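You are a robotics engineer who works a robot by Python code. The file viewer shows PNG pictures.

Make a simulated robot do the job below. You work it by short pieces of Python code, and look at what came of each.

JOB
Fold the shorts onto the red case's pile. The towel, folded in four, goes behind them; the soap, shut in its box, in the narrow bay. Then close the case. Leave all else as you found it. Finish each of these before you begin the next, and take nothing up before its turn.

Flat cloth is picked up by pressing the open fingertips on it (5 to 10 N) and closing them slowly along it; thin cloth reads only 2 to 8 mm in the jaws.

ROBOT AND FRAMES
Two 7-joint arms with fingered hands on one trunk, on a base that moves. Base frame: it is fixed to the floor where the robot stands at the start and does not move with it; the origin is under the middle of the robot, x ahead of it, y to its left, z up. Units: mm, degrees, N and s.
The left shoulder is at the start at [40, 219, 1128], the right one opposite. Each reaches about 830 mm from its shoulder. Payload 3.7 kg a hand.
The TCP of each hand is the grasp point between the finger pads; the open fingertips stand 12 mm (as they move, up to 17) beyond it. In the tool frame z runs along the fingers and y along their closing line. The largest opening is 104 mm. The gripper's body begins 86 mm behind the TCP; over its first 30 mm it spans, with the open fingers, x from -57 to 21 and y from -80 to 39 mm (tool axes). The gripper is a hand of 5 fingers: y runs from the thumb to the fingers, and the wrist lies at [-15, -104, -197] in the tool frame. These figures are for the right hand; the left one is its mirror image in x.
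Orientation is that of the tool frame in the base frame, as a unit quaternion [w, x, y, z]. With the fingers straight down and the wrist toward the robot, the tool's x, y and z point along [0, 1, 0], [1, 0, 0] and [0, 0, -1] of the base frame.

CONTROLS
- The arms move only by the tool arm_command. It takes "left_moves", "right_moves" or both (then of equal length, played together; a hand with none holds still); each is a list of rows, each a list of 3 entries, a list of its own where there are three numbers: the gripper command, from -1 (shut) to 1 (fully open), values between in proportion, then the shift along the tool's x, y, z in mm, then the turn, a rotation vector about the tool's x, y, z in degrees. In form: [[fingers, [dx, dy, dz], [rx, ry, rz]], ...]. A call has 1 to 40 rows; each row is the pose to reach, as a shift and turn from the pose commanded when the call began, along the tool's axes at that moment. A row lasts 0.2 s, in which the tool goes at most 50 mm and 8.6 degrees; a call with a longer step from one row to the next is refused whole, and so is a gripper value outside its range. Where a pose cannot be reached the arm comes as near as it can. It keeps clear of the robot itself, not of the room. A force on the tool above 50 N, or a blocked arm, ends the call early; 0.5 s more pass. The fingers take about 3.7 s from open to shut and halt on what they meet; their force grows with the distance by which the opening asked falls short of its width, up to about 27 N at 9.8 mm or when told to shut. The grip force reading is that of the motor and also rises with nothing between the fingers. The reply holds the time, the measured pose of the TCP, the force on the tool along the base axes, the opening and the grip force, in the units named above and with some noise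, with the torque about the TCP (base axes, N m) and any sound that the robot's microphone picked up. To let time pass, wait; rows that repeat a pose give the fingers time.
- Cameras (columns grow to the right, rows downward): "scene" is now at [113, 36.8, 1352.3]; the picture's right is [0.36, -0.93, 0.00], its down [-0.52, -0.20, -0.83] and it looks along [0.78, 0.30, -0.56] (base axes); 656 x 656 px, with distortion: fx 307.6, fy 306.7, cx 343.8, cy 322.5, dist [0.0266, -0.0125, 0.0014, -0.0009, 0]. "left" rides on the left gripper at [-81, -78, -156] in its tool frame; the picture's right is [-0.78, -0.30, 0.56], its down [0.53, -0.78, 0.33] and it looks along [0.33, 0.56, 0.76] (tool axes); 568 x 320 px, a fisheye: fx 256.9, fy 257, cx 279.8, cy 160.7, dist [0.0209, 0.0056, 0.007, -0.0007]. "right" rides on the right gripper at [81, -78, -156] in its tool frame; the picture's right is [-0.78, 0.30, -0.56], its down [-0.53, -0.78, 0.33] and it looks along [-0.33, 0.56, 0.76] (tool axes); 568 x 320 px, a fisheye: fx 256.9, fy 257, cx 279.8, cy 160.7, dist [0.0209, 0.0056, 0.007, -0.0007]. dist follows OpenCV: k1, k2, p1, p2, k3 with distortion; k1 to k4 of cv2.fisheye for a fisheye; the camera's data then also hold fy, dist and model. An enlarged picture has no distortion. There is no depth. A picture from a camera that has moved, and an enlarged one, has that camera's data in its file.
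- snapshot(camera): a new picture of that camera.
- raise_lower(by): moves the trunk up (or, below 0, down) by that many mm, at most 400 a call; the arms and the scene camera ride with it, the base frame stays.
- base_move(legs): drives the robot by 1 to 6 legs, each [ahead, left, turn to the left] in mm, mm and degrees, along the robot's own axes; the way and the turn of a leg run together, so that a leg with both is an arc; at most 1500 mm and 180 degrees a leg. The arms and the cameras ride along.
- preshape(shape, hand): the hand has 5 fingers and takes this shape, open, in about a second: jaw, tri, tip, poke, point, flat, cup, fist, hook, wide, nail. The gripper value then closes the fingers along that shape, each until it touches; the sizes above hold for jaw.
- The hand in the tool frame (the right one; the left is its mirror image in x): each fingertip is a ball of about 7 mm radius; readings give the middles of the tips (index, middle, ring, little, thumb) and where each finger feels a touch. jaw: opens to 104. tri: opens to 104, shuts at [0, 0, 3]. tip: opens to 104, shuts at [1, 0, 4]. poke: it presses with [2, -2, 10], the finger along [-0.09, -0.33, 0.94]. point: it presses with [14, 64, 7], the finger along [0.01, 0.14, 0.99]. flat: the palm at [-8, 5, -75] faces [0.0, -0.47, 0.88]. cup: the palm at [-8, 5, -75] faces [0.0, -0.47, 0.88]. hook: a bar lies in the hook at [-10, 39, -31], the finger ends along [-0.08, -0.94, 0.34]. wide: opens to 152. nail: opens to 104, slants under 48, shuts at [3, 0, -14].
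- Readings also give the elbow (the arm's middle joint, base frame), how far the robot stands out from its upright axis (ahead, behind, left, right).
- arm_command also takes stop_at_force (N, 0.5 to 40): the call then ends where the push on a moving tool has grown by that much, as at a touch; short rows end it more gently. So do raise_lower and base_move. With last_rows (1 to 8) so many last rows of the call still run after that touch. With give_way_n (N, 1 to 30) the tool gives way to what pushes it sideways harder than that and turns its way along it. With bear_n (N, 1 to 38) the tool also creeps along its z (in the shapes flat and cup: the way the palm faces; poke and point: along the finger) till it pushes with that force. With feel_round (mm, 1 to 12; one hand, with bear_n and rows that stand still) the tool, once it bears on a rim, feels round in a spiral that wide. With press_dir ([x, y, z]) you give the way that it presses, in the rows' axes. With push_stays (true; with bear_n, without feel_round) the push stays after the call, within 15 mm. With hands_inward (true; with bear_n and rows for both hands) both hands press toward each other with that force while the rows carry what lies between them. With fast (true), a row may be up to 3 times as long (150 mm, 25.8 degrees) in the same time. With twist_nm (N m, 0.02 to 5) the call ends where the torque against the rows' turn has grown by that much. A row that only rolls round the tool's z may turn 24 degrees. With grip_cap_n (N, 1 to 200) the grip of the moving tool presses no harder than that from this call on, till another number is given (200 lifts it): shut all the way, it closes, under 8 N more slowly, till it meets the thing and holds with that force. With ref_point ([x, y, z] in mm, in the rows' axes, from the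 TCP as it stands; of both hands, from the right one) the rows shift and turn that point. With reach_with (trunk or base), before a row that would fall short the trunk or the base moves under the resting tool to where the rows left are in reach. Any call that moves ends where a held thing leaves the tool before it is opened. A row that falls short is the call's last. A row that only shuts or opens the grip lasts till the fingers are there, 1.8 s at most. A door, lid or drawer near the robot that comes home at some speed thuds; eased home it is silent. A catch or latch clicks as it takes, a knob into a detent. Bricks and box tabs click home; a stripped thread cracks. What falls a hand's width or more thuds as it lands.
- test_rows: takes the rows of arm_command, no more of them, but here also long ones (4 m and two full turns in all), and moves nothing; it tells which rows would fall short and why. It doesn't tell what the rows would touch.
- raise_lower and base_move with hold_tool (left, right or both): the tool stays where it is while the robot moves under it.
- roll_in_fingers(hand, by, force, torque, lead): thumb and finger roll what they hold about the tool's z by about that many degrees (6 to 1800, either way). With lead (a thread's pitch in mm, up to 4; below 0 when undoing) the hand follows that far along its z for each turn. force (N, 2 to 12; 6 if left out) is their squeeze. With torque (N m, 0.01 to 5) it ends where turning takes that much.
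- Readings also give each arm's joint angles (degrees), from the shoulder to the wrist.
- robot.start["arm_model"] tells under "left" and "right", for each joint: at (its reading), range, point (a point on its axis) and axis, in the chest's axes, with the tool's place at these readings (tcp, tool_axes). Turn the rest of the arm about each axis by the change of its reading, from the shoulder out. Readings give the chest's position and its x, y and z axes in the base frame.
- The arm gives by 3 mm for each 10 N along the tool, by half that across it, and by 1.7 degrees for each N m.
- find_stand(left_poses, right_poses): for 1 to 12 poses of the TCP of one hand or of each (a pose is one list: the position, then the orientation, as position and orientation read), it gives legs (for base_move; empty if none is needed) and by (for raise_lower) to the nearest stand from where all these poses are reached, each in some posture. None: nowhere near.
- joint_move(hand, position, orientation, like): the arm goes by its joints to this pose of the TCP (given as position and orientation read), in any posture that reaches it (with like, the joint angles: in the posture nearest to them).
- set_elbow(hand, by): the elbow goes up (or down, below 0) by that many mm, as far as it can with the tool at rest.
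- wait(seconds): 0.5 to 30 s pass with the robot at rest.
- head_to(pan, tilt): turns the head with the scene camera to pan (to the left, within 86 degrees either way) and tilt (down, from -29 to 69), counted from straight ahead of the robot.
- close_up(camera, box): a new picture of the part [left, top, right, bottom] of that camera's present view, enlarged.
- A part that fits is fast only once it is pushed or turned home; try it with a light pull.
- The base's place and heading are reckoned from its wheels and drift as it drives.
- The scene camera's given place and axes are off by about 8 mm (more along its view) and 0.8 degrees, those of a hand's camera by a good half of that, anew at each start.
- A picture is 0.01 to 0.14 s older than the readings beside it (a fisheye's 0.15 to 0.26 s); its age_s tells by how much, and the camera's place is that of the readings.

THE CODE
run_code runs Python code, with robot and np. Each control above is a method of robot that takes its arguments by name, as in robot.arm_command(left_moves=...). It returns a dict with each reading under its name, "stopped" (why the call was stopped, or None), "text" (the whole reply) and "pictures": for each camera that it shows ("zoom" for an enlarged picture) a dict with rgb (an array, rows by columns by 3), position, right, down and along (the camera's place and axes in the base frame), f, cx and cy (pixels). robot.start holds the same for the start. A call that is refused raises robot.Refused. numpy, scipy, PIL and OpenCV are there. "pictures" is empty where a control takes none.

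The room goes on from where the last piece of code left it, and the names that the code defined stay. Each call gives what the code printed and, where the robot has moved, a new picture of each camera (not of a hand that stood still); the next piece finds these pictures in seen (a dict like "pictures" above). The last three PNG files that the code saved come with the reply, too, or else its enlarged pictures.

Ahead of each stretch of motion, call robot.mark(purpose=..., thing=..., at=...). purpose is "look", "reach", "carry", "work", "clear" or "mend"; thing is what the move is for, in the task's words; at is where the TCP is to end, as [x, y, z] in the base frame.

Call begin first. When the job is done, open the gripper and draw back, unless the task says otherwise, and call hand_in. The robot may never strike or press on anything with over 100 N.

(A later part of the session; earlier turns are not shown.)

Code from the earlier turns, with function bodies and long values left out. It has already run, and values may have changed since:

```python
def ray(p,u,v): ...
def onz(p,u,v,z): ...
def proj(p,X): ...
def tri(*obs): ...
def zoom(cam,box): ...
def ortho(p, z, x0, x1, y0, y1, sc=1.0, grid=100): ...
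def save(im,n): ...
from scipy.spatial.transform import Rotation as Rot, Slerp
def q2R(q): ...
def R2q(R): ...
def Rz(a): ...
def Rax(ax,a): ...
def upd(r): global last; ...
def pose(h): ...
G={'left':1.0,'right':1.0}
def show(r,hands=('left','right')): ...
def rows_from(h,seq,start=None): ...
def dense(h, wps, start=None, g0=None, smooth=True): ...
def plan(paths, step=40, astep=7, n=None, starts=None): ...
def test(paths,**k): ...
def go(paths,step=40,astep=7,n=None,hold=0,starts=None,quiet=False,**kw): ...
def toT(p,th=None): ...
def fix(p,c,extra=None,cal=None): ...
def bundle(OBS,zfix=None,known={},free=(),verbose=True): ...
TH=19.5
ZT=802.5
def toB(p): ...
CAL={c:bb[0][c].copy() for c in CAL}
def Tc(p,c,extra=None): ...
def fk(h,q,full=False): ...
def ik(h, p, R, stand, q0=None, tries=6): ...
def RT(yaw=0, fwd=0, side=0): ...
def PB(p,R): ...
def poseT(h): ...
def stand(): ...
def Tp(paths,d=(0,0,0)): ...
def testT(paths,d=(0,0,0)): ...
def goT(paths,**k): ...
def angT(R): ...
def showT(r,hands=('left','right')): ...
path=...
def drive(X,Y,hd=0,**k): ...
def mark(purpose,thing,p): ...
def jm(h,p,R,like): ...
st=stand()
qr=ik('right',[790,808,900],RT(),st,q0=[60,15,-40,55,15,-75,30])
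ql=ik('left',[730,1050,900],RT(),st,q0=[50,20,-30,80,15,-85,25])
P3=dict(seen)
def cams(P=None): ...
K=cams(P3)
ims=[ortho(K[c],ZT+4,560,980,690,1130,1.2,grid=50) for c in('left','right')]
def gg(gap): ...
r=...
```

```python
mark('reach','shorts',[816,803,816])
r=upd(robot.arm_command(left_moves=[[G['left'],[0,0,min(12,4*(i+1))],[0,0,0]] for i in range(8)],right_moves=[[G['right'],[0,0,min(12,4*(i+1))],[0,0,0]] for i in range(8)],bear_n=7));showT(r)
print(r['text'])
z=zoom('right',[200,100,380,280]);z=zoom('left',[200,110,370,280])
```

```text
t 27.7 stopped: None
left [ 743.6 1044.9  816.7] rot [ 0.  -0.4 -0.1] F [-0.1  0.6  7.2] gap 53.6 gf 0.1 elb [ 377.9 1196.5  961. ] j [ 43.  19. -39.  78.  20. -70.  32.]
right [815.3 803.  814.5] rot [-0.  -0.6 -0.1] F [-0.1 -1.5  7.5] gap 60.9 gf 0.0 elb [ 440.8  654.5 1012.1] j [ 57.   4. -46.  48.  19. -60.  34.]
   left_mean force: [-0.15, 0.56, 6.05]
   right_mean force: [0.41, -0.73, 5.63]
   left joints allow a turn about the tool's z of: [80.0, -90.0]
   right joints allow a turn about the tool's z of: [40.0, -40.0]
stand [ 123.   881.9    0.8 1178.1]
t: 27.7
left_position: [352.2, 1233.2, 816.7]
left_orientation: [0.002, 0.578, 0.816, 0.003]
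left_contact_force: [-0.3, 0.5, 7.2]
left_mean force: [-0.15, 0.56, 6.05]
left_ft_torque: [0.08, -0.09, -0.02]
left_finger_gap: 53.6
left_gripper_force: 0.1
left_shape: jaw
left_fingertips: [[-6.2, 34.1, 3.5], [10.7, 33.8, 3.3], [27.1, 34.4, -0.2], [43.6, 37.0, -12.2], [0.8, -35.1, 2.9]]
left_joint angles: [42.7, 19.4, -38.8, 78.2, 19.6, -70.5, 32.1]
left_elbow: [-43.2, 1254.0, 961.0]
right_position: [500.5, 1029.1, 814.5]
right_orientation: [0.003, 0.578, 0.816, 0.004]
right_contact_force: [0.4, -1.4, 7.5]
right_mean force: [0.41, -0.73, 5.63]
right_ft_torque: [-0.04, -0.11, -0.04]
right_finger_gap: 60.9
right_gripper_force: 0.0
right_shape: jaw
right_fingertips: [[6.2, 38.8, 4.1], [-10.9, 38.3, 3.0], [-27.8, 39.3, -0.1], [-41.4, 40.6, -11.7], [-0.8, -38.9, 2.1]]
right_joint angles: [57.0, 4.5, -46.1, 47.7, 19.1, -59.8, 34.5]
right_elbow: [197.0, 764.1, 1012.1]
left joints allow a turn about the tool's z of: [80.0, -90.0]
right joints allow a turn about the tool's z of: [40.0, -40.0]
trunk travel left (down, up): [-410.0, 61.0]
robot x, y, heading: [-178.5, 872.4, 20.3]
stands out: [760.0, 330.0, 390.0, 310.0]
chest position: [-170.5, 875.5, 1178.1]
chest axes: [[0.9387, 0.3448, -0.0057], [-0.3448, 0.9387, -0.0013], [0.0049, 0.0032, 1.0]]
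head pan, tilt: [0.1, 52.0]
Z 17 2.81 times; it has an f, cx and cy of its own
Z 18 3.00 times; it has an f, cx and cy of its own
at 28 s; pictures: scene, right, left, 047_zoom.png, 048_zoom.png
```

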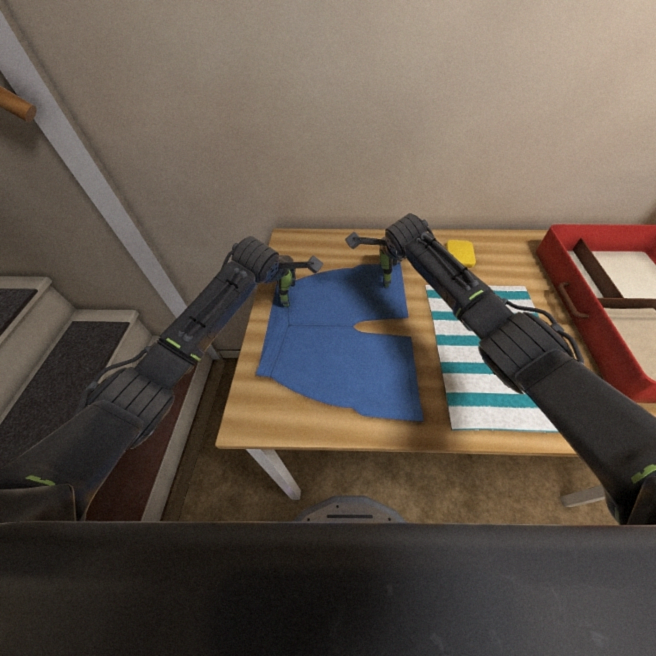

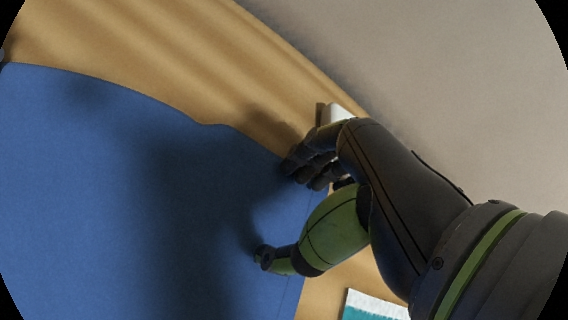

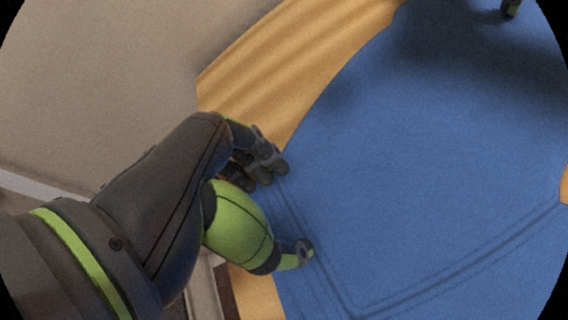

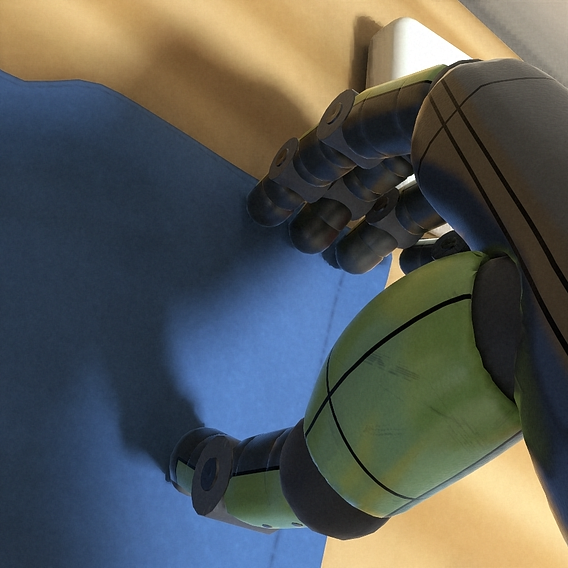

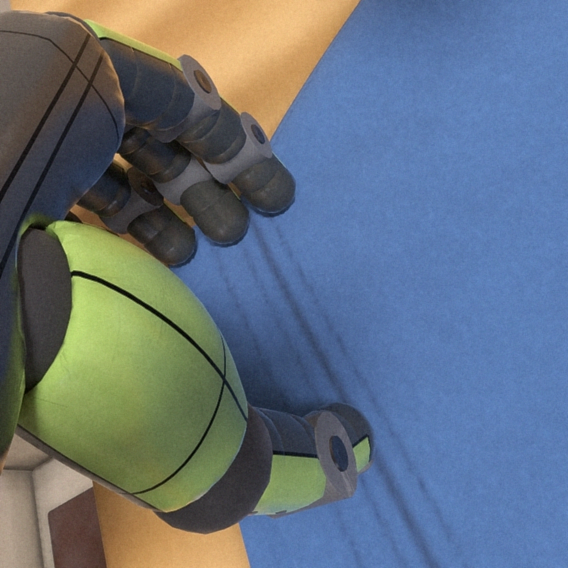

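```python
def pinch(hands,shift,n=14,bear=7,extra=4,**k):
    mv={}
    for h in hands:
        g0=G[h];sh=shift[h] if isinstance(shift,dict) else shift
        mv[h+'_moves']=[[float(g0+(-1-g0)*min(1,(i+1)/n)),[0,float(sh*min(1,(i+1)/n)),0],[0,0,0]] for i in range(n+extra)]
        G[h]=-1.0
    r=upd(robot.arm_command(**mv,bear_n=bear,**k));showT(r,hands)
    for h in hands: print(h,r[h+'_fingertips'])
    return r
mark('work','shorts',[795,803,815])
r=pinch(('left','right'),{'left':-16,'right':-20})
z=zoom('right',[180,100,360,280]);z=zoom('left',[200,110,370,280])
```

```text
t 31.8 stopped: None
left [ 729.  1044.8  816. ] rot [-0.1 -0.5  0. ] F [1.9 1.1 6.6] gap 10.1 gf 26.8 elb [ 367.7 1203.2  954. ] j [ 40.  21. -39.  83.  19. -72.  33.]
right [795.8 802.7 815. ] rot [ 0.1 -0.6  0.2] F [0.2 0.3 7.2] gap 10.7 gf 27.5 elb [429.7 638.3 995.9] j [ 54.   8. -46.  57.  18. -64.  37.]
   left_mean force: [1.71, 1.34, 7.21]
   right_mean force: [0.88, 0.89, 7.79]
   left joints allow a turn about the tool's z of: [90.0, -100.0]
   right joints allow a turn about the tool's z of: [50.0, -50.0]
stand [ 123.   881.9    0.8 1178.1]
left [[-7.6, 13.2, 4.1], [10.7, 13.1, 2.4], [26.6, 8.1, -0.3], [43.5, 10.2, -12.4], [-3.6, -1.3, -0.6]]
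right [[6.6, 17.1, 3.6], [-9.3, 13.0, 4.0], [-26.8, 8.6, 1.0], [-43.4, 10.7, -11.9], [3.1, 1.2, -2.8]]
Z 19 2.81 times; it has an f, cx and cy of its own
Z 20 3.00 times; it has an f, cx and cy of its own
at 32 s; pictures: scene, right, left, 051_zoom.png, 052_zoom.png
```

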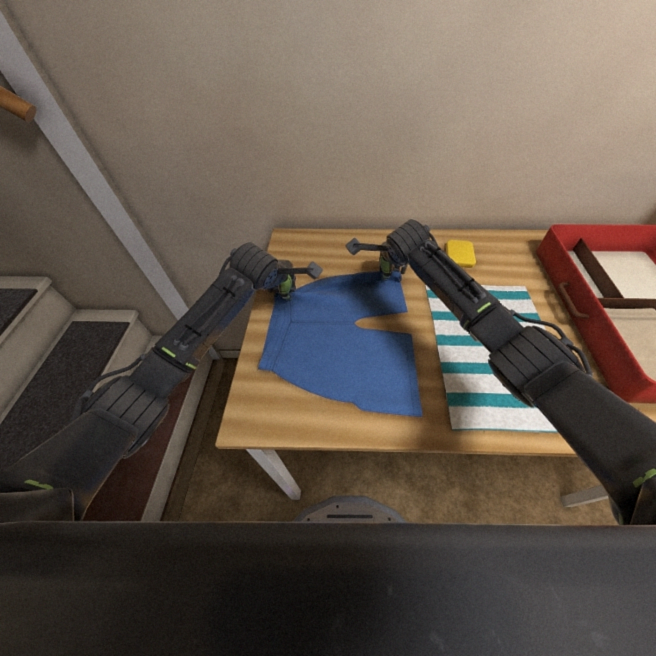

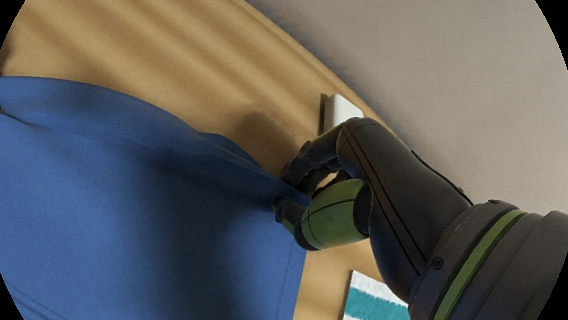

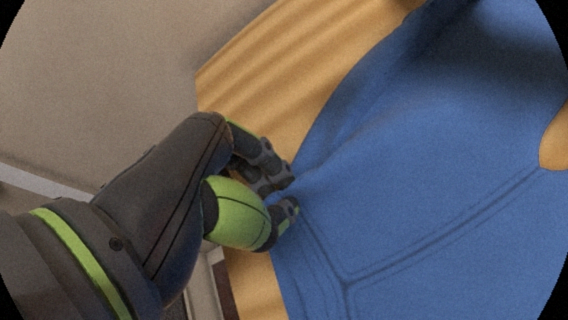

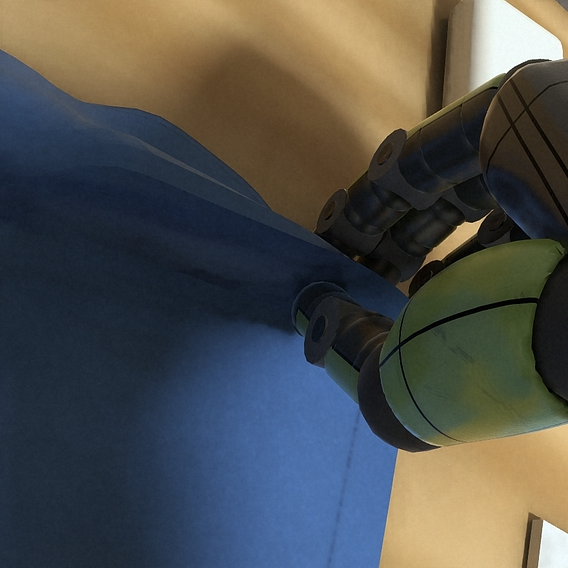

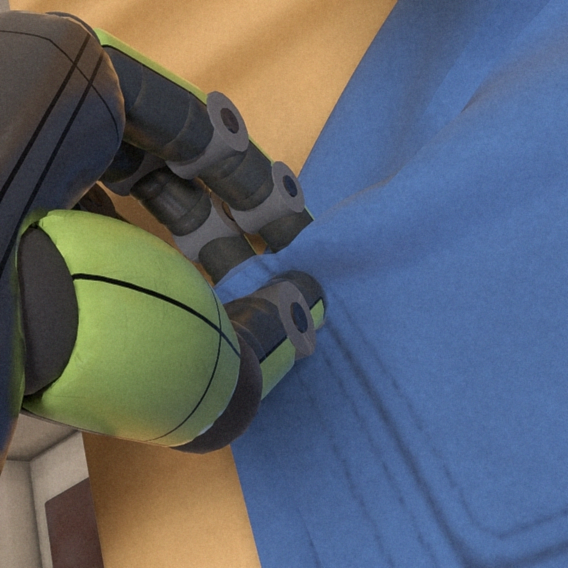

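```python
K=cams()
a=zoom('scene',[240,250,440,450])
save(ortho(Tc(a,'scene'),ZT+4,380,920,690,1130,1.4,grid=50),'o2.png')
ims=[ortho(K[c],ZT+4,600,900,690,1130,1.2,grid=50) for c in('left','right')]
save(np.hstack(ims),'o1.png')
```

```text
Z 21 3.28 times; it has an f, cx and cy of its own
at 34 s; pictures: o2.png, o1.png
```

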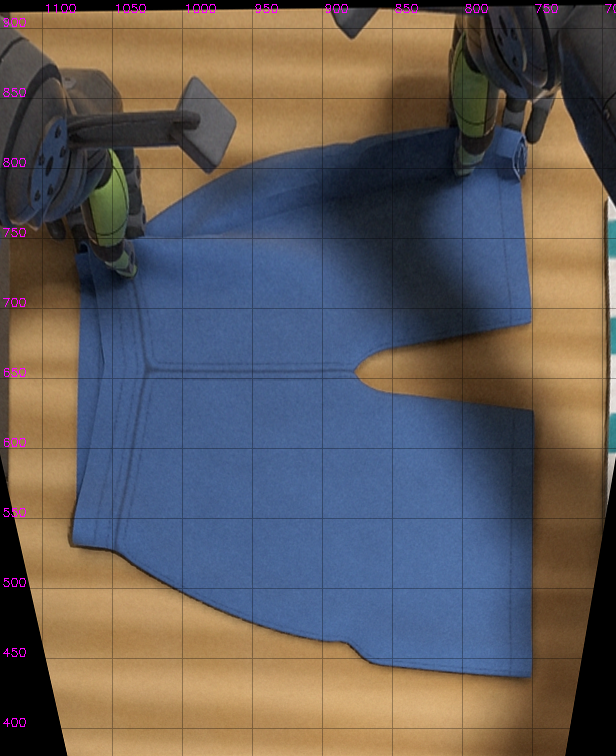

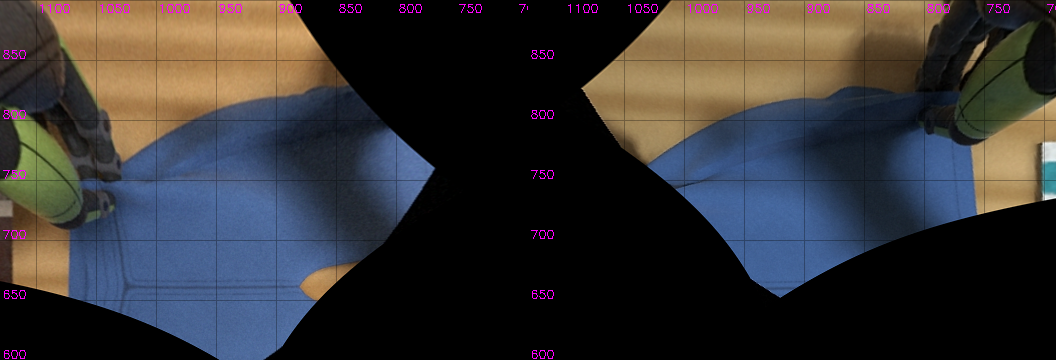

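```python
def arc(p0,p1,hgt,R0,R1,n=6,g=-1):
    p0=np.array(p0,float);p1=np.array(p1,float);sl=Slerp([0,1],Rot.from_matrix([R0,R1]));w=[]
    for i in range(1,n+1):
        a=np.pi*i/n;u=(1-np.cos(a))/2
        w.append((p0+(p1-p0)*u+np.array([0,0,hgt*np.sin(a)]),sl(i/n).as_matrix(),g))
    return w
pl,Rl=poseT('left');pr,Rr=poseT('right')
path={'right':arc(pr,[520,803,838],98,Rr,RT(0,35)),'left':arc(pl,[588,1045,838],45,Rl,RT(0,35))}
testT(path)
mark('work','shorts',[520,803,838])
r=goT(path,step=22,astep=5)
a=zoom('scene',[220,270,460,510])
```

```text
every row is in reach
t 41.8 stopped: None
right [519.5 802.7 836. ] rot [ -0.1 -34.3  -0.2] F [ 0.8 -0.7  0.5] gap 9.9 gf 27.1 elb [234.7 506.7 904.9] j [ 12.  33. -68. 127. -46. -79.  76.]
left [ 586.  1045.1  833.5] rot [ -0.  -34.6   0.1] F [0.4 0.3 0.3] gap 4.6 gf 26.9 elb [ 176.4 1264.9  902. ] j [  0.  33. -38. 122. -33. -54.  63.]
   left joints allow a turn about the tool's z of: [310.0, -70.0]
   right joints allow a turn about the tool's z of: [90.0, -320.0]
stand [ 123.   881.9    0.8 1179.1]
Z 22 2.74 times; it has an f, cx and cy of its own
at 42 s; pictures: scene, right, left, 057_zoom.png
```

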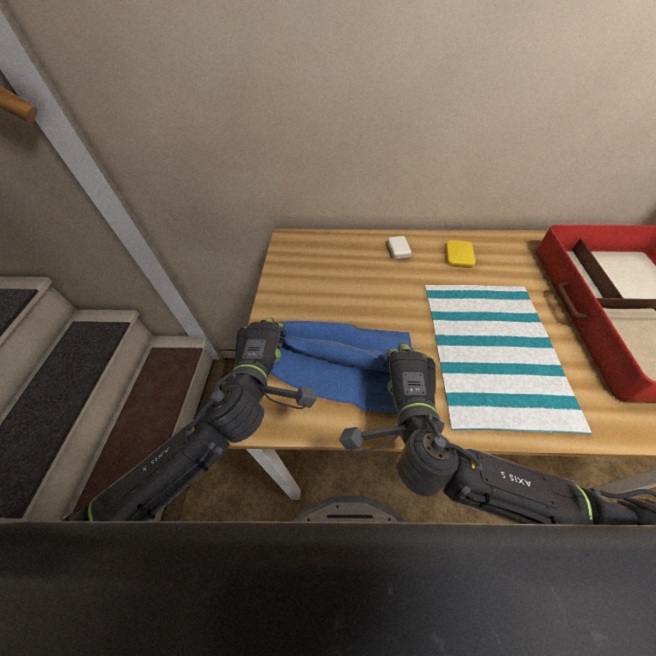

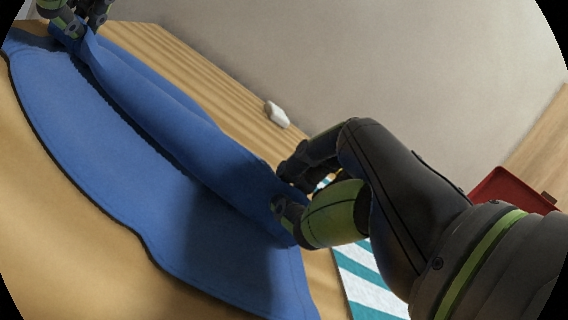

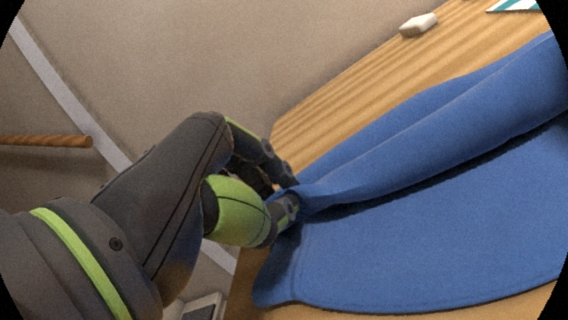

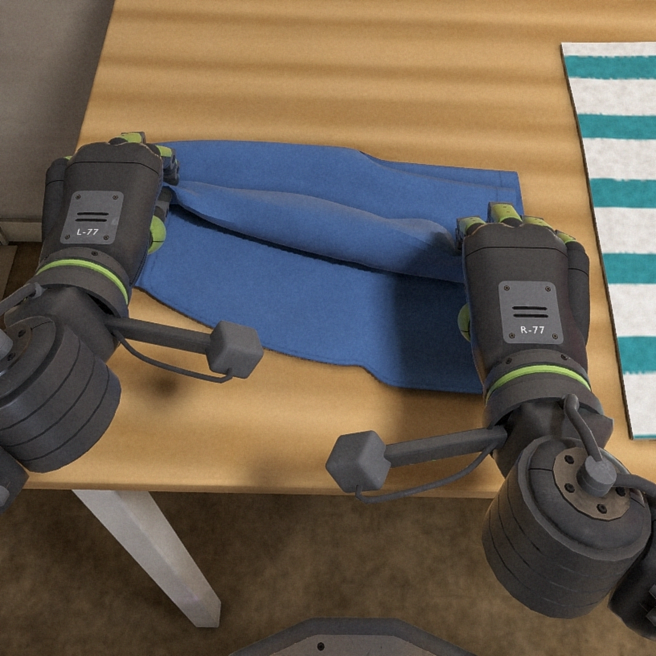

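```python
K=cams()
save(ortho(Tc(a,'scene'),ZT+10,380,760,690,1130,1.5,grid=50),'o2.png')
z=zoom('right',[150,100,340,290]);save(z['rgb'],'z1.png');z=zoom('left',[230,130,400,300]);save(z['rgb'],'z2.png')
```

```text
Z 23 2.57 times; it has an f, cx and cy of its own
Z 24 2.85 times; it has an f, cx and cy of its own
at 42 s; pictures: o2.png, z1.png, z2.png
```

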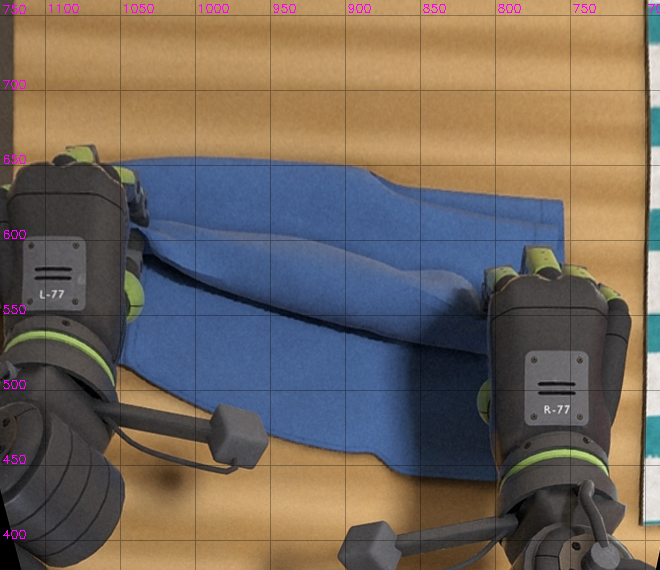

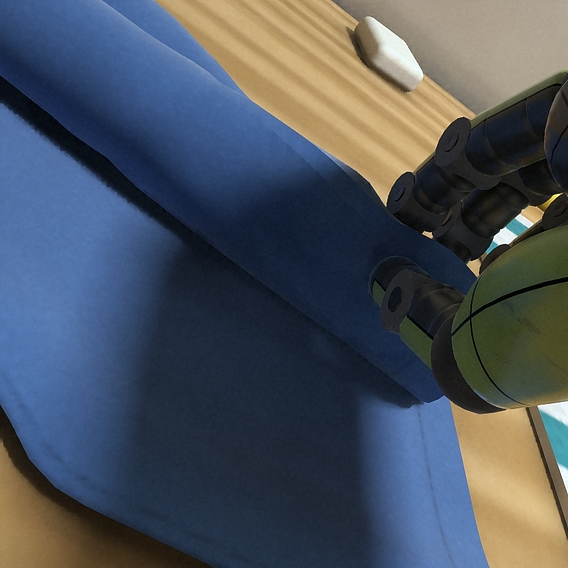

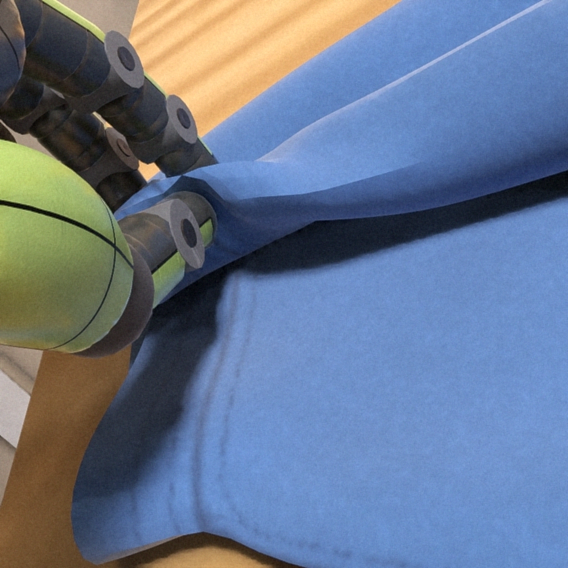

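```python
path={'right':[([507,803,834],RT(0,22),gg(35)),([462,803,832],RT(0,8),gg(65)),([415,803,836],RT(0,2),gg(75)),([410,790,880],RT(0,2),gg(75))],
'left':[([572,1045,832],RT(0,22),gg(35)),([530,1045,832],RT(0,8),gg(65)),([490,1045,836],RT(0,2),gg(75)),([485,1060,880],RT(0,2),gg(75))]}
testT(path)
```

```text
right hand would fall short: row 4 (row 4: joint 4 at its end (1 is at the shoulder); short by 38.0 mm and 0.0 degrees; the last pose is in reach with the trunk moved by 50.0 mm; with reach_with the robot looks for a place from which the rows are in reach)
at 42 s; pictures: scene
```

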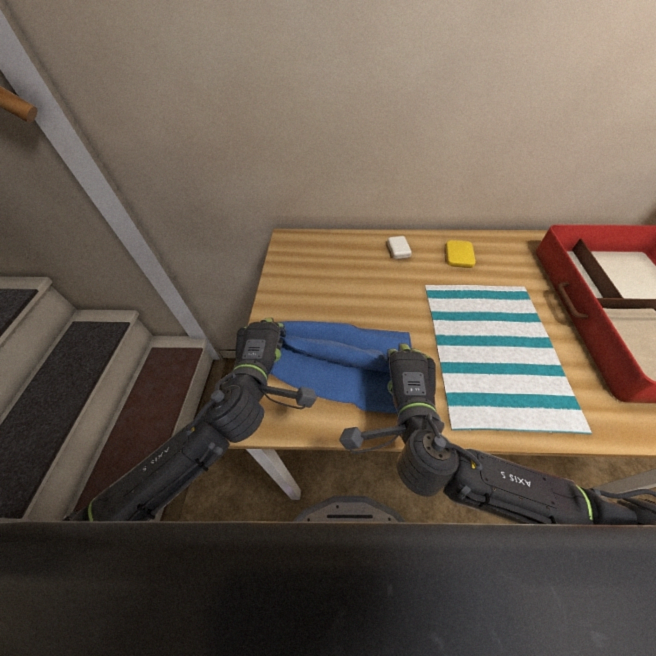

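```python
path={'right':[([507,803,834],RT(0,22),gg(35)),([462,803,832],RT(0,8),gg(65)),([417,803,836],RT(0,2),gg(75))],
'left':[([572,1045,832],RT(0,22),gg(35)),([530,1045,832],RT(0,8),gg(65)),([490,1045,836],RT(0,2),gg(75))]}
mark('work','shorts',[417,803,836])
r=goT(path,step=10,astep=2.4)
a=zoom('scene',[220,270,460,510])
```

```text
t 46.0 stopped: None
right [417.5 802.5 835.1] rot [-0.1 -2.3  0.3] F [-0.1  0.   0.1] gap 74.7 gf 0.1 elb [240.7 530.  894. ] j [  13.   28.  -62.  142.  -13. -106.   62.]
left [ 489.7 1044.7  835.7] rot [-0. -2.  0.] F [ 0.3  0.4 -0.1] gap 75.3 gf 0.1 elb [ 214.  1279.   914.8] j [  8.  36. -37. 137.   6. -91.  49.]
   left joints allow a turn about the tool's z of: [260.0, -60.0]
   right joints allow a turn about the tool's z of: [40.0, -10.0]
stand [ 123.   881.9    0.8 1178.1]
Z 25 2.74 times; it has an f, cx and cy of its own
at 46 s; pictures: scene, right, left, 064_zoom.png
```

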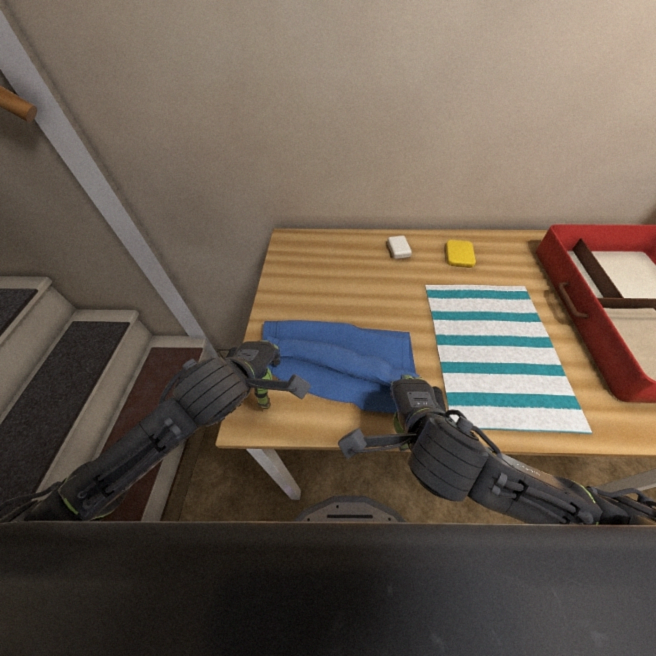

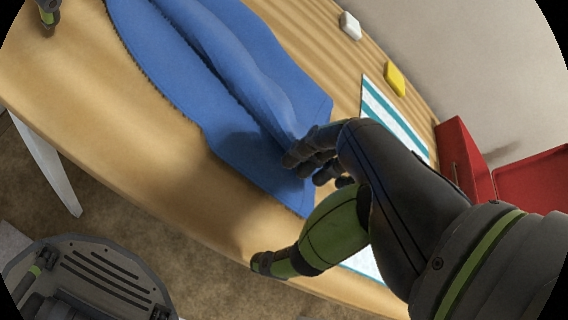

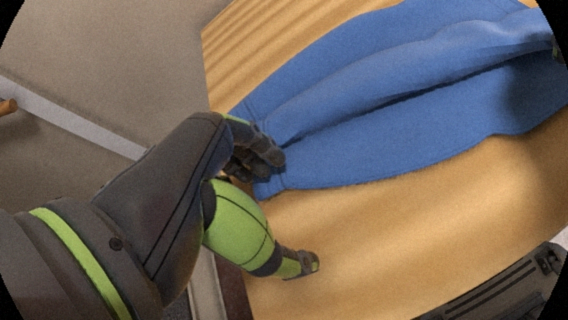

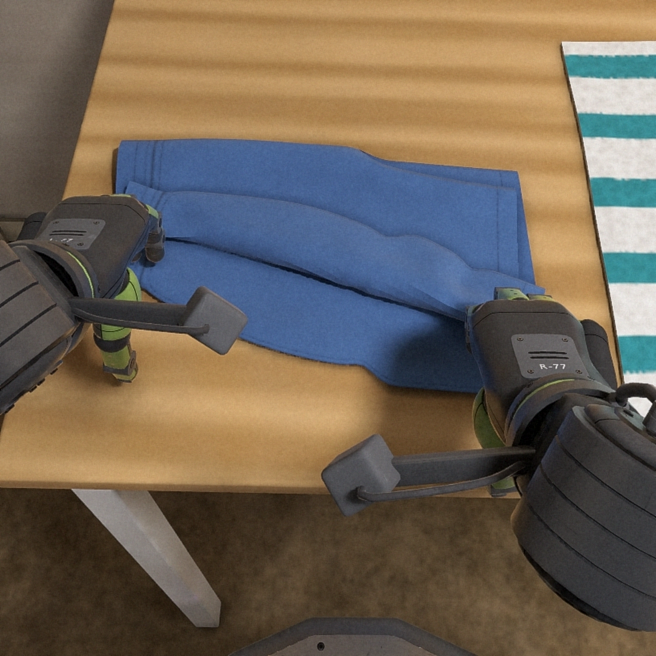

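```python
K=cams()
save(ortho(Tc(a,'scene'),ZT+16,400,700,700,1130,1.8,grid=50),'o2.png')
z=zoom('right',[180,60,360,240]);save(z['rgb'],'z1.png');z=zoom('left',[210,60,380,230]);save(z['rgb'],'z2.png')
```

```text
Z 26 2.87 times; it has an f, cx and cy of its own
Z 27 3.05 times; it has an f, cx and cy of its own
at 46 s; pictures: o2.png, z1.png, z2.png
```

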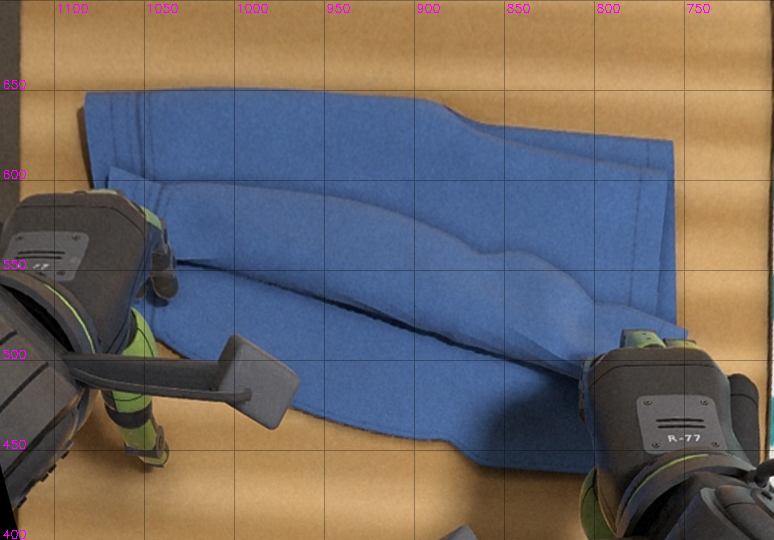

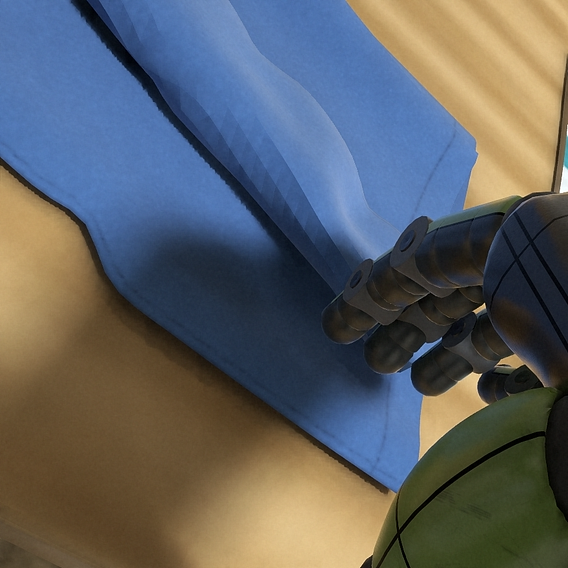

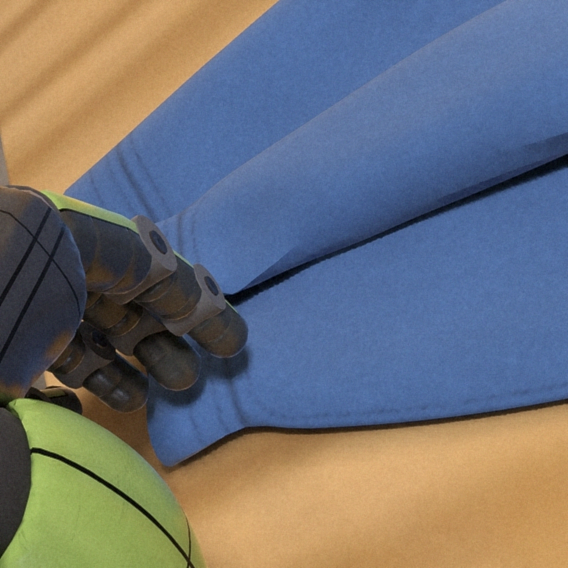

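```python
Ry=RT(-14,-3)
def tcp_for(tip,R,gap,side=1,x=0): return np.array(tip,float)-R@np.array([x,side*(gap/2+7.5),4])
tl=tcp_for([617,1000,826],Ry,86);tr=tcp_for([576,838,826],Ry,86);print(tl,tr)
path={'right':[([450,818,856],RT(-4,2),gg(80)),(tr+[-8,0,26],Ry,gg(86)),(tr,Ry,gg(86))],
'left':[([512,1035,858],RT(-4,0),gg(80)),(tl+[-8,0,26],Ry,gg(86)),(tl,Ry,gg(86))]}
d=Rz(-14)@np.array([-1,0,0])
t2={h:v+[(v[-1][0]+[0,0,-8],Ry,0),(v[-1][0]+d*110+[0,0,-8],Ry,0)] for h,v in path.items()}
testT(t2)
```

```text
[ 568.3 1012.2  832.6] [527.3 850.2 832.6]
every row is in reach
at 46 s; pictures: scene
```

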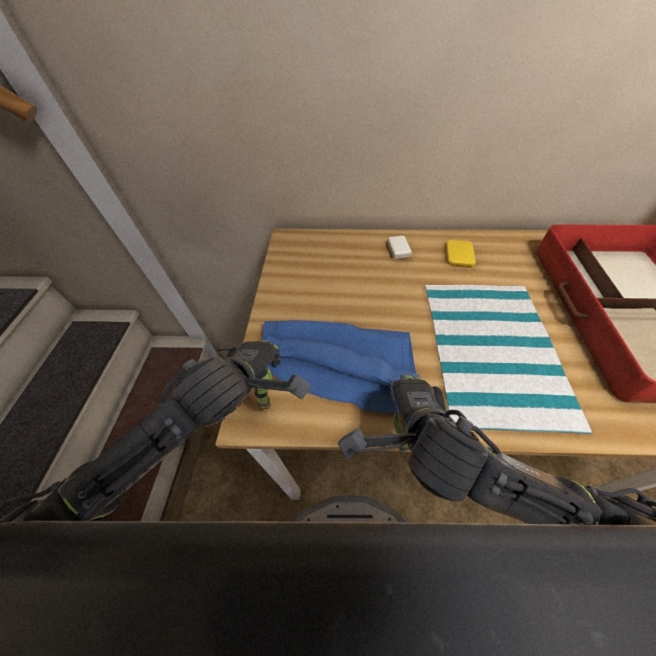

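```python
tr=tcp_for([603,897,826],Ry,86);print(tr)
path={'right':[([455,828,858],RT(-4,2),gg(80)),(tr+[-10,-6,26],Ry,gg(86)),(tr,Ry,gg(86))],
'left':[([500,1065,868],RT(-10,0),gg(75)),([545,1115,900],RT(-35,0),gg(70)),([555,1125,905],RT(-42,0),gg(70))]}
testT(path)
mark('mend','shorts',tr)
r=goT(path,step=26)
r=upd(robot.arm_command(right_moves=[[G['right'],[0,0,3*(i+1)],[0,0,0]] for i in range(6)],stop_at_force=1.5));showT(r,('right',));print(r['right_fingertips'])
z=zoom('right',[180,80,360,260])
```

```text
[554.3 909.2 832.6]
every row is in reach
t 48.4 stopped: None
right [553.9 908.7 832.2] rot [ -0.5   3.3 -13.8] F [-0.3  0.1  0.2] gap 85.0 gf 0.0 elb [334.8 681.4 904.2] j [  30.   -0.  -54.  104.   -8. -109.   64.]
left [ 555.9 1125.4  905.6] rot [  0.2  -0.  -42.3] F [ 0.   0.1 -0.1] gap 70.1 gf 0.0 elb [ 249.9 1360.7 1015. ] j [ 24.  56. -22. 119.  67. -72.  -4.]
   left joints allow a turn about the tool's z of: [180.0, -80.0]
   right joints allow a turn about the tool's z of: [10.0, -240.0]
stand [ 123.   881.9    0.8 1178.8]
t 50.1 stopped: stopped in row 6 (right hand): the force on the tool changed by as much as was asked; the commanded pose now lies on the row's line, as far along as the tool got
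right [553.8 908.3 820.8] rot [ -0.5   3.1 -13.8] F [-0.1  0.3  0.9] gap 85.2 gf 0.0 elb [329.5 678.8 900.9] j [  29.    0.  -54.  103.   -9. -107.   64.]
   right joints allow a turn about the tool's z of: [20.0, -240.0]
   stopped in row 6 (right hand): the force on the tool changed by as much as was asked; the commanded pose now lies on the row's line, as far along as the tool got
stand [ 123.   881.9    0.8 1178.8]
[[6.8, 49.9, 3.4], [-10.9, 49.7, 4.0], [-27.8, 50.2, -0.6], [-42.7, 49.1, -14.1], [0.0, -50.9, 3.5]]
Z 28 2.88 times; it has an f, cx and cy of its own
at 50 s; pictures: scene, right, left, 073_zoom.png
```

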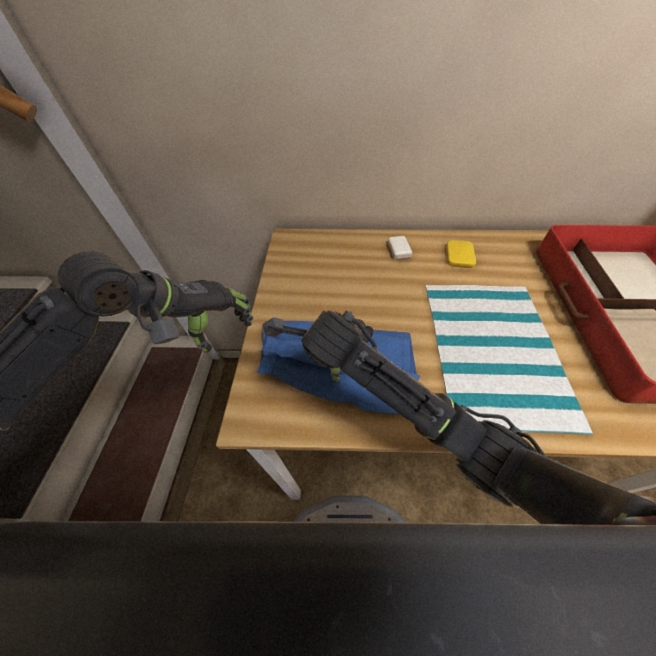

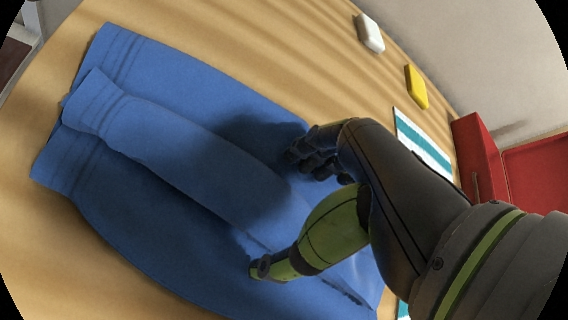

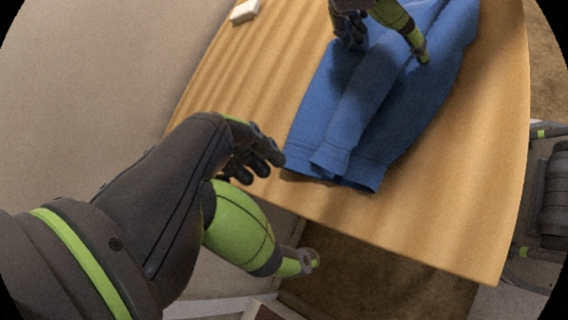

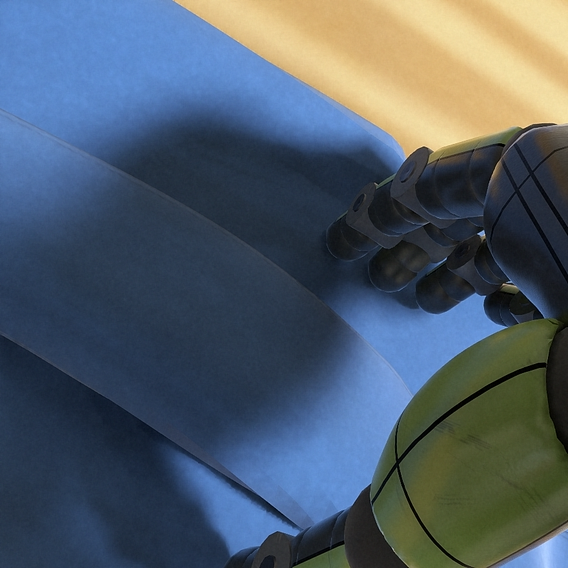

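```python
p,R=poseT('right')
mark('mend','shorts',p+d*62)
r=goT({'right':[(p+d*6+[0,0,1.2],R,G['right']),(p+d*62+[0,0,1.4],R,G['right'])]},step=10)
```

```text
t 52.2 stopped: None
right [493.8 924.1 822. ] rot [ -0.5   3.1 -13.8] F [0.1 0.1 0.1] gap 85.2 gf 0.0 elb [301.8 687.6 887. ] j [  23.   -1.  -60.  110.  -14. -113.   67.]
   right joints allow a turn about the tool's z of: [0.0, -260.0]
stand [ 123.   881.9    0.8 1178.8]
at 52 s; pictures: scene, right
```

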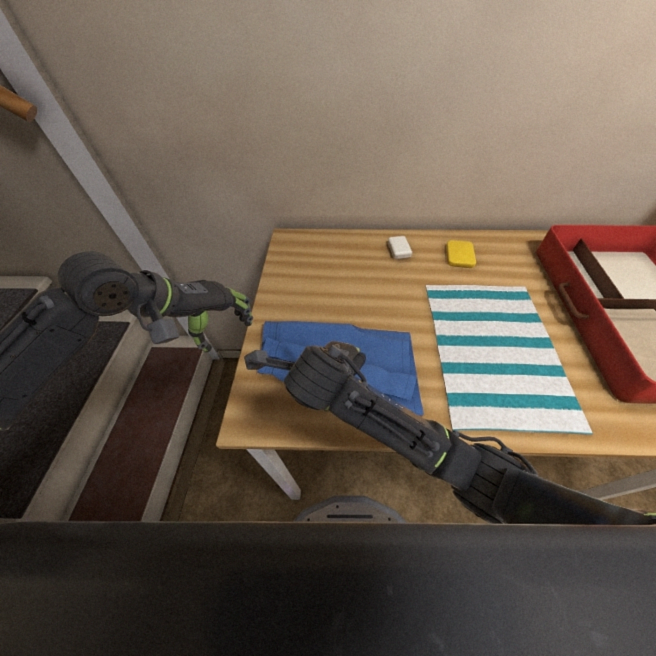

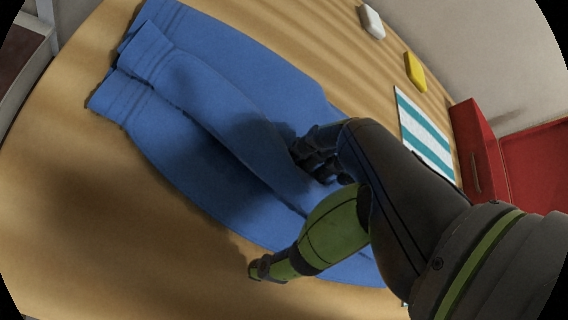

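```python
p,R=poseT('right');tip=p+R@np.array([0,50,4]);print(tip)
R2=RT(-8,1)
mark('mend','shorts',tcp_for(tip+d*58,R2,85))
r=goT({'right':[(tcp_for(tip+d*58+[0,0,0.5],R2,85),R2,G['right'])]},step=10)
z=zoom('right',[120,80,360,300])
```

```text
[542.  912.1 815.3]
t 54.2 stopped: None
right [436.2 933.8 819. ] rot [ 0.  -0.7 -8.3] F [ 0.4 -0.4  0.9] gap 85.2 gf 0.1 elb [277.  674.3 876. ] j [  19.    1.  -70.  118.  -21. -114.   70.]
   right joints allow a turn about the tool's z of: [10.0, -280.0]
stand [ 123.   881.9    0.8 1178.4]
Z 29 1.92 times; it has an f, cx and cy of its own
at 54 s; pictures: scene, right, 078_zoom.png
```

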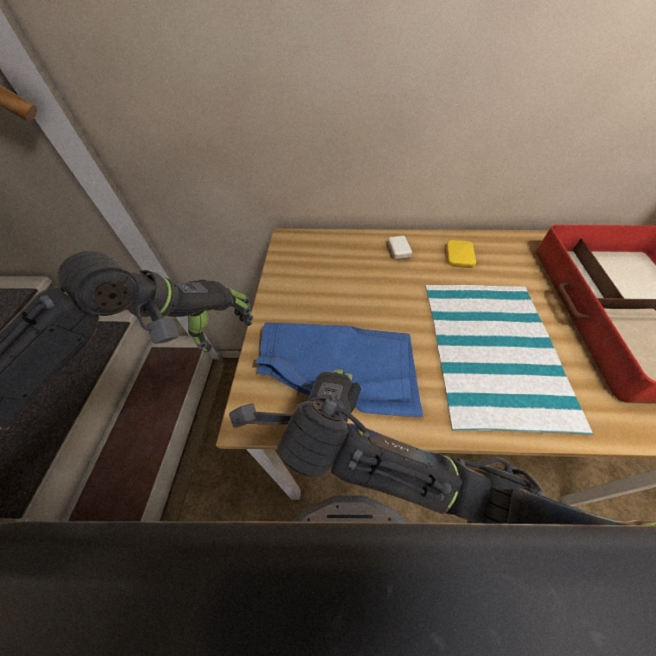

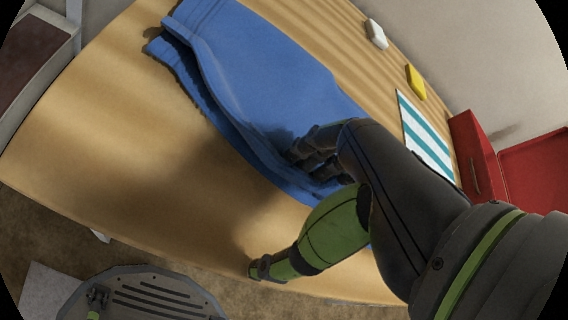

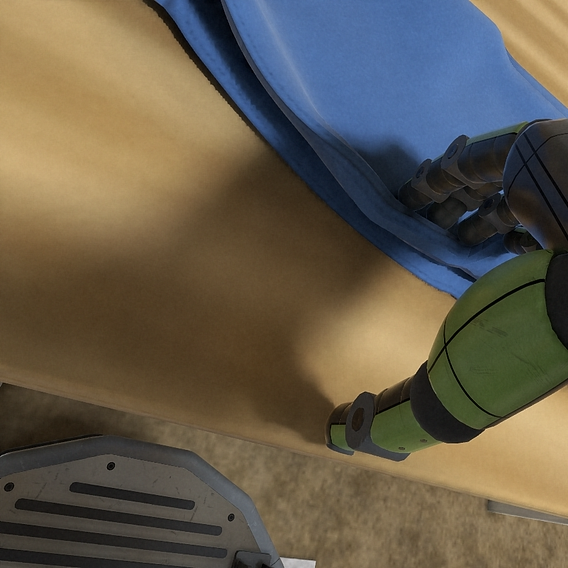

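```python
a=zoom('scene',[240,290,440,450]);save(a['rgb'],'z1.png')
save(ortho(Tc(a,'scene'),ZT+8,400,700,700,1130,1.8,grid=50),'o2.png')
z=zoom('left',[280,10,480,210]);save(z['rgb'],'z2.png')
```

```text
Z 30 3.29 times; it has an f, cx and cy of its own
Z 31 1.99 times; it has an f, cx and cy of its own
at 54 s; pictures: z1.png, o2.png, z2.png
```

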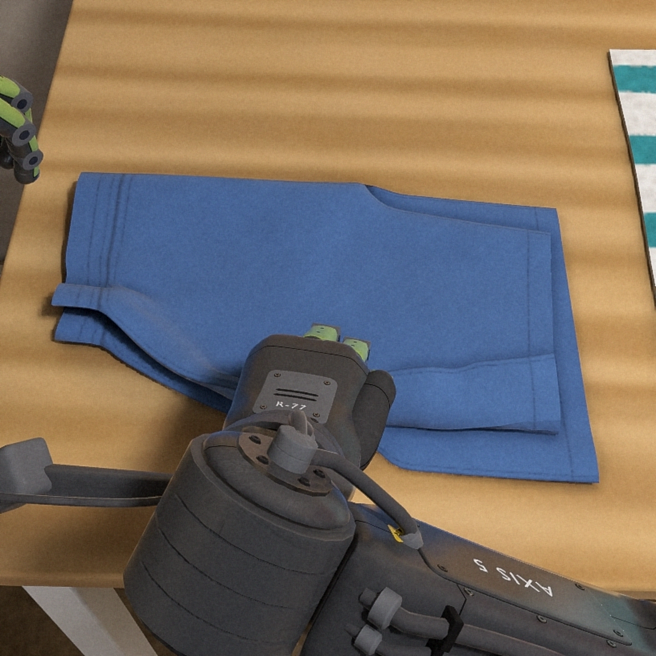

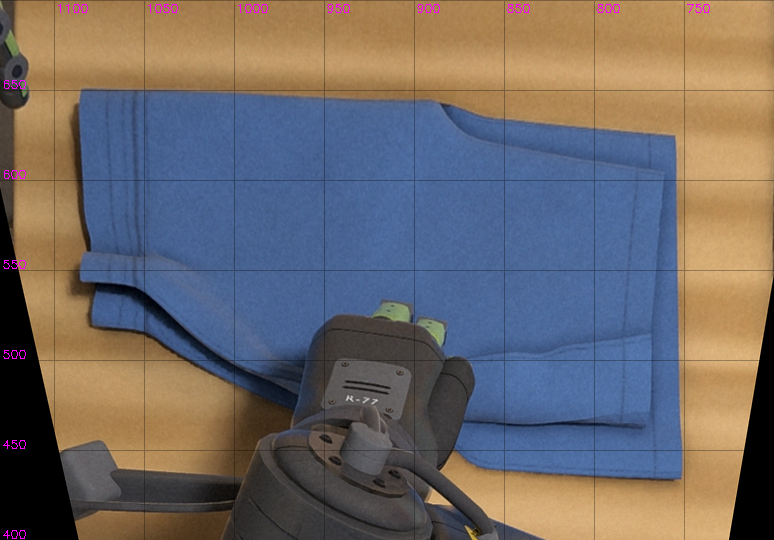

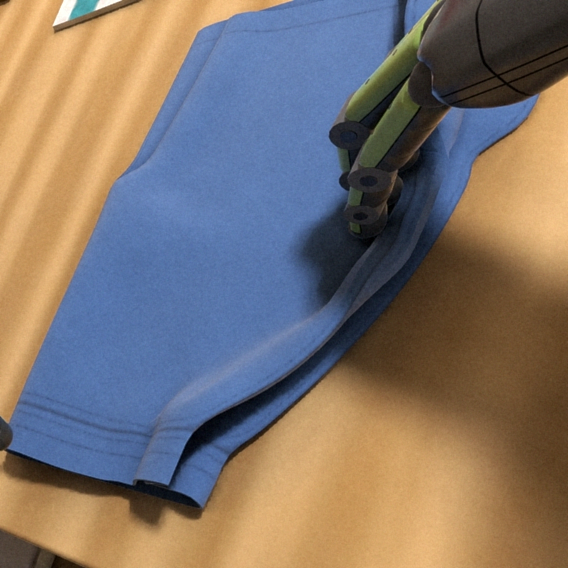

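```python
p,R=poseT('right');tip=p+R@np.array([0,50,4]);print(tip)
R3=RT(0,0)
w=[(tcp_for(tip+[-10,0,4],R2,80),R2,gg(80)),(tcp_for(tip+[-18,-6,20],RT(-6,2),74),RT(-6,2),gg(74)),(tcp_for([490,875,850],RT(-3,1),66),RT(-3,1),gg(66)),(tcp_for([530,822,838],R3,60),R3,gg(60)),(tcp_for([533,818,816.5],R3,60),R3,gg(60))]
w2=[(tcp_for([520,815,815.5],R3,60),R3,gg(60)),(tcp_for([470,803,815.5],R3,60),R3,gg(60)),(tcp_for([452,800,821],R3,60),R3,gg(60)),(tcp_for([442,800,835],RT(0,4),56),RT(0,4),gg(56))]
testT({'right':w+w2})
```

```text
[485.8 926.6 815.6]
every row is in reach
at 54 s; pictures: scene
```

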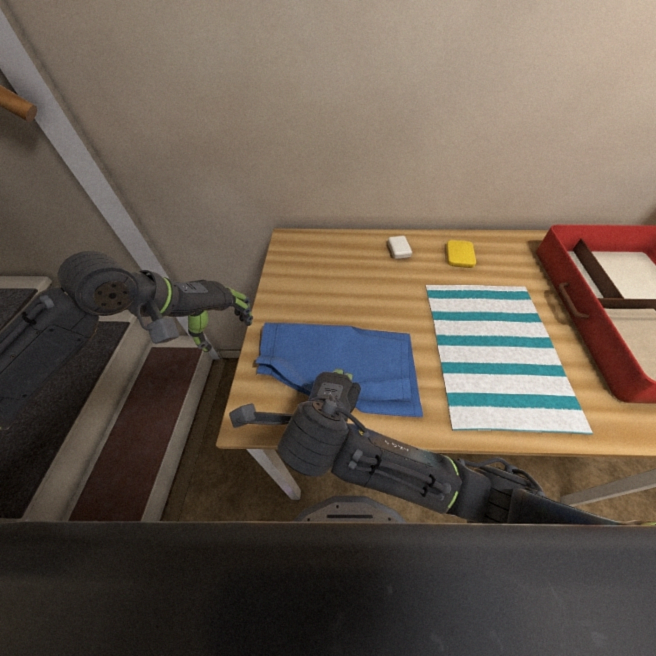

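```python
w=[(tcp_for(tip+[-10,0,4],R2,84),R2,gg(84)),(tcp_for(tip+[-18,-6,20],RT(-6,2),82),RT(-6,2),gg(82)),(tcp_for([492,875,850],RT(-3,1),82),RT(-3,1),gg(82)),(tcp_for([530,822,838],R3,82),R3,gg(82)),(tcp_for([533,818,817],R3,82),R3,gg(82))]
mark('mend','shorts',w[-1][0])
r=goT({'right':w},step=16)
a=zoom('scene',[240,290,440,450])
```

```text
t 57.2 stopped: None
right [483.9 817.6 820.2] rot [ 0.2 -0.4 -0.1] F [-0.1  0.3  0.4] gap 82.0 gf 0.1 elb [245.8 571.7 879.2] j [ 12.  20. -49. 130.  -8. -99.  51.]
   right joints allow a turn about the tool's z of: [40.0, -270.0]
stand [ 123.   881.9    0.8 1178.3]
Z 32 3.29 times; it has an f, cx and cy of its own
at 57 s; pictures: scene, right, 085_zoom.png
```

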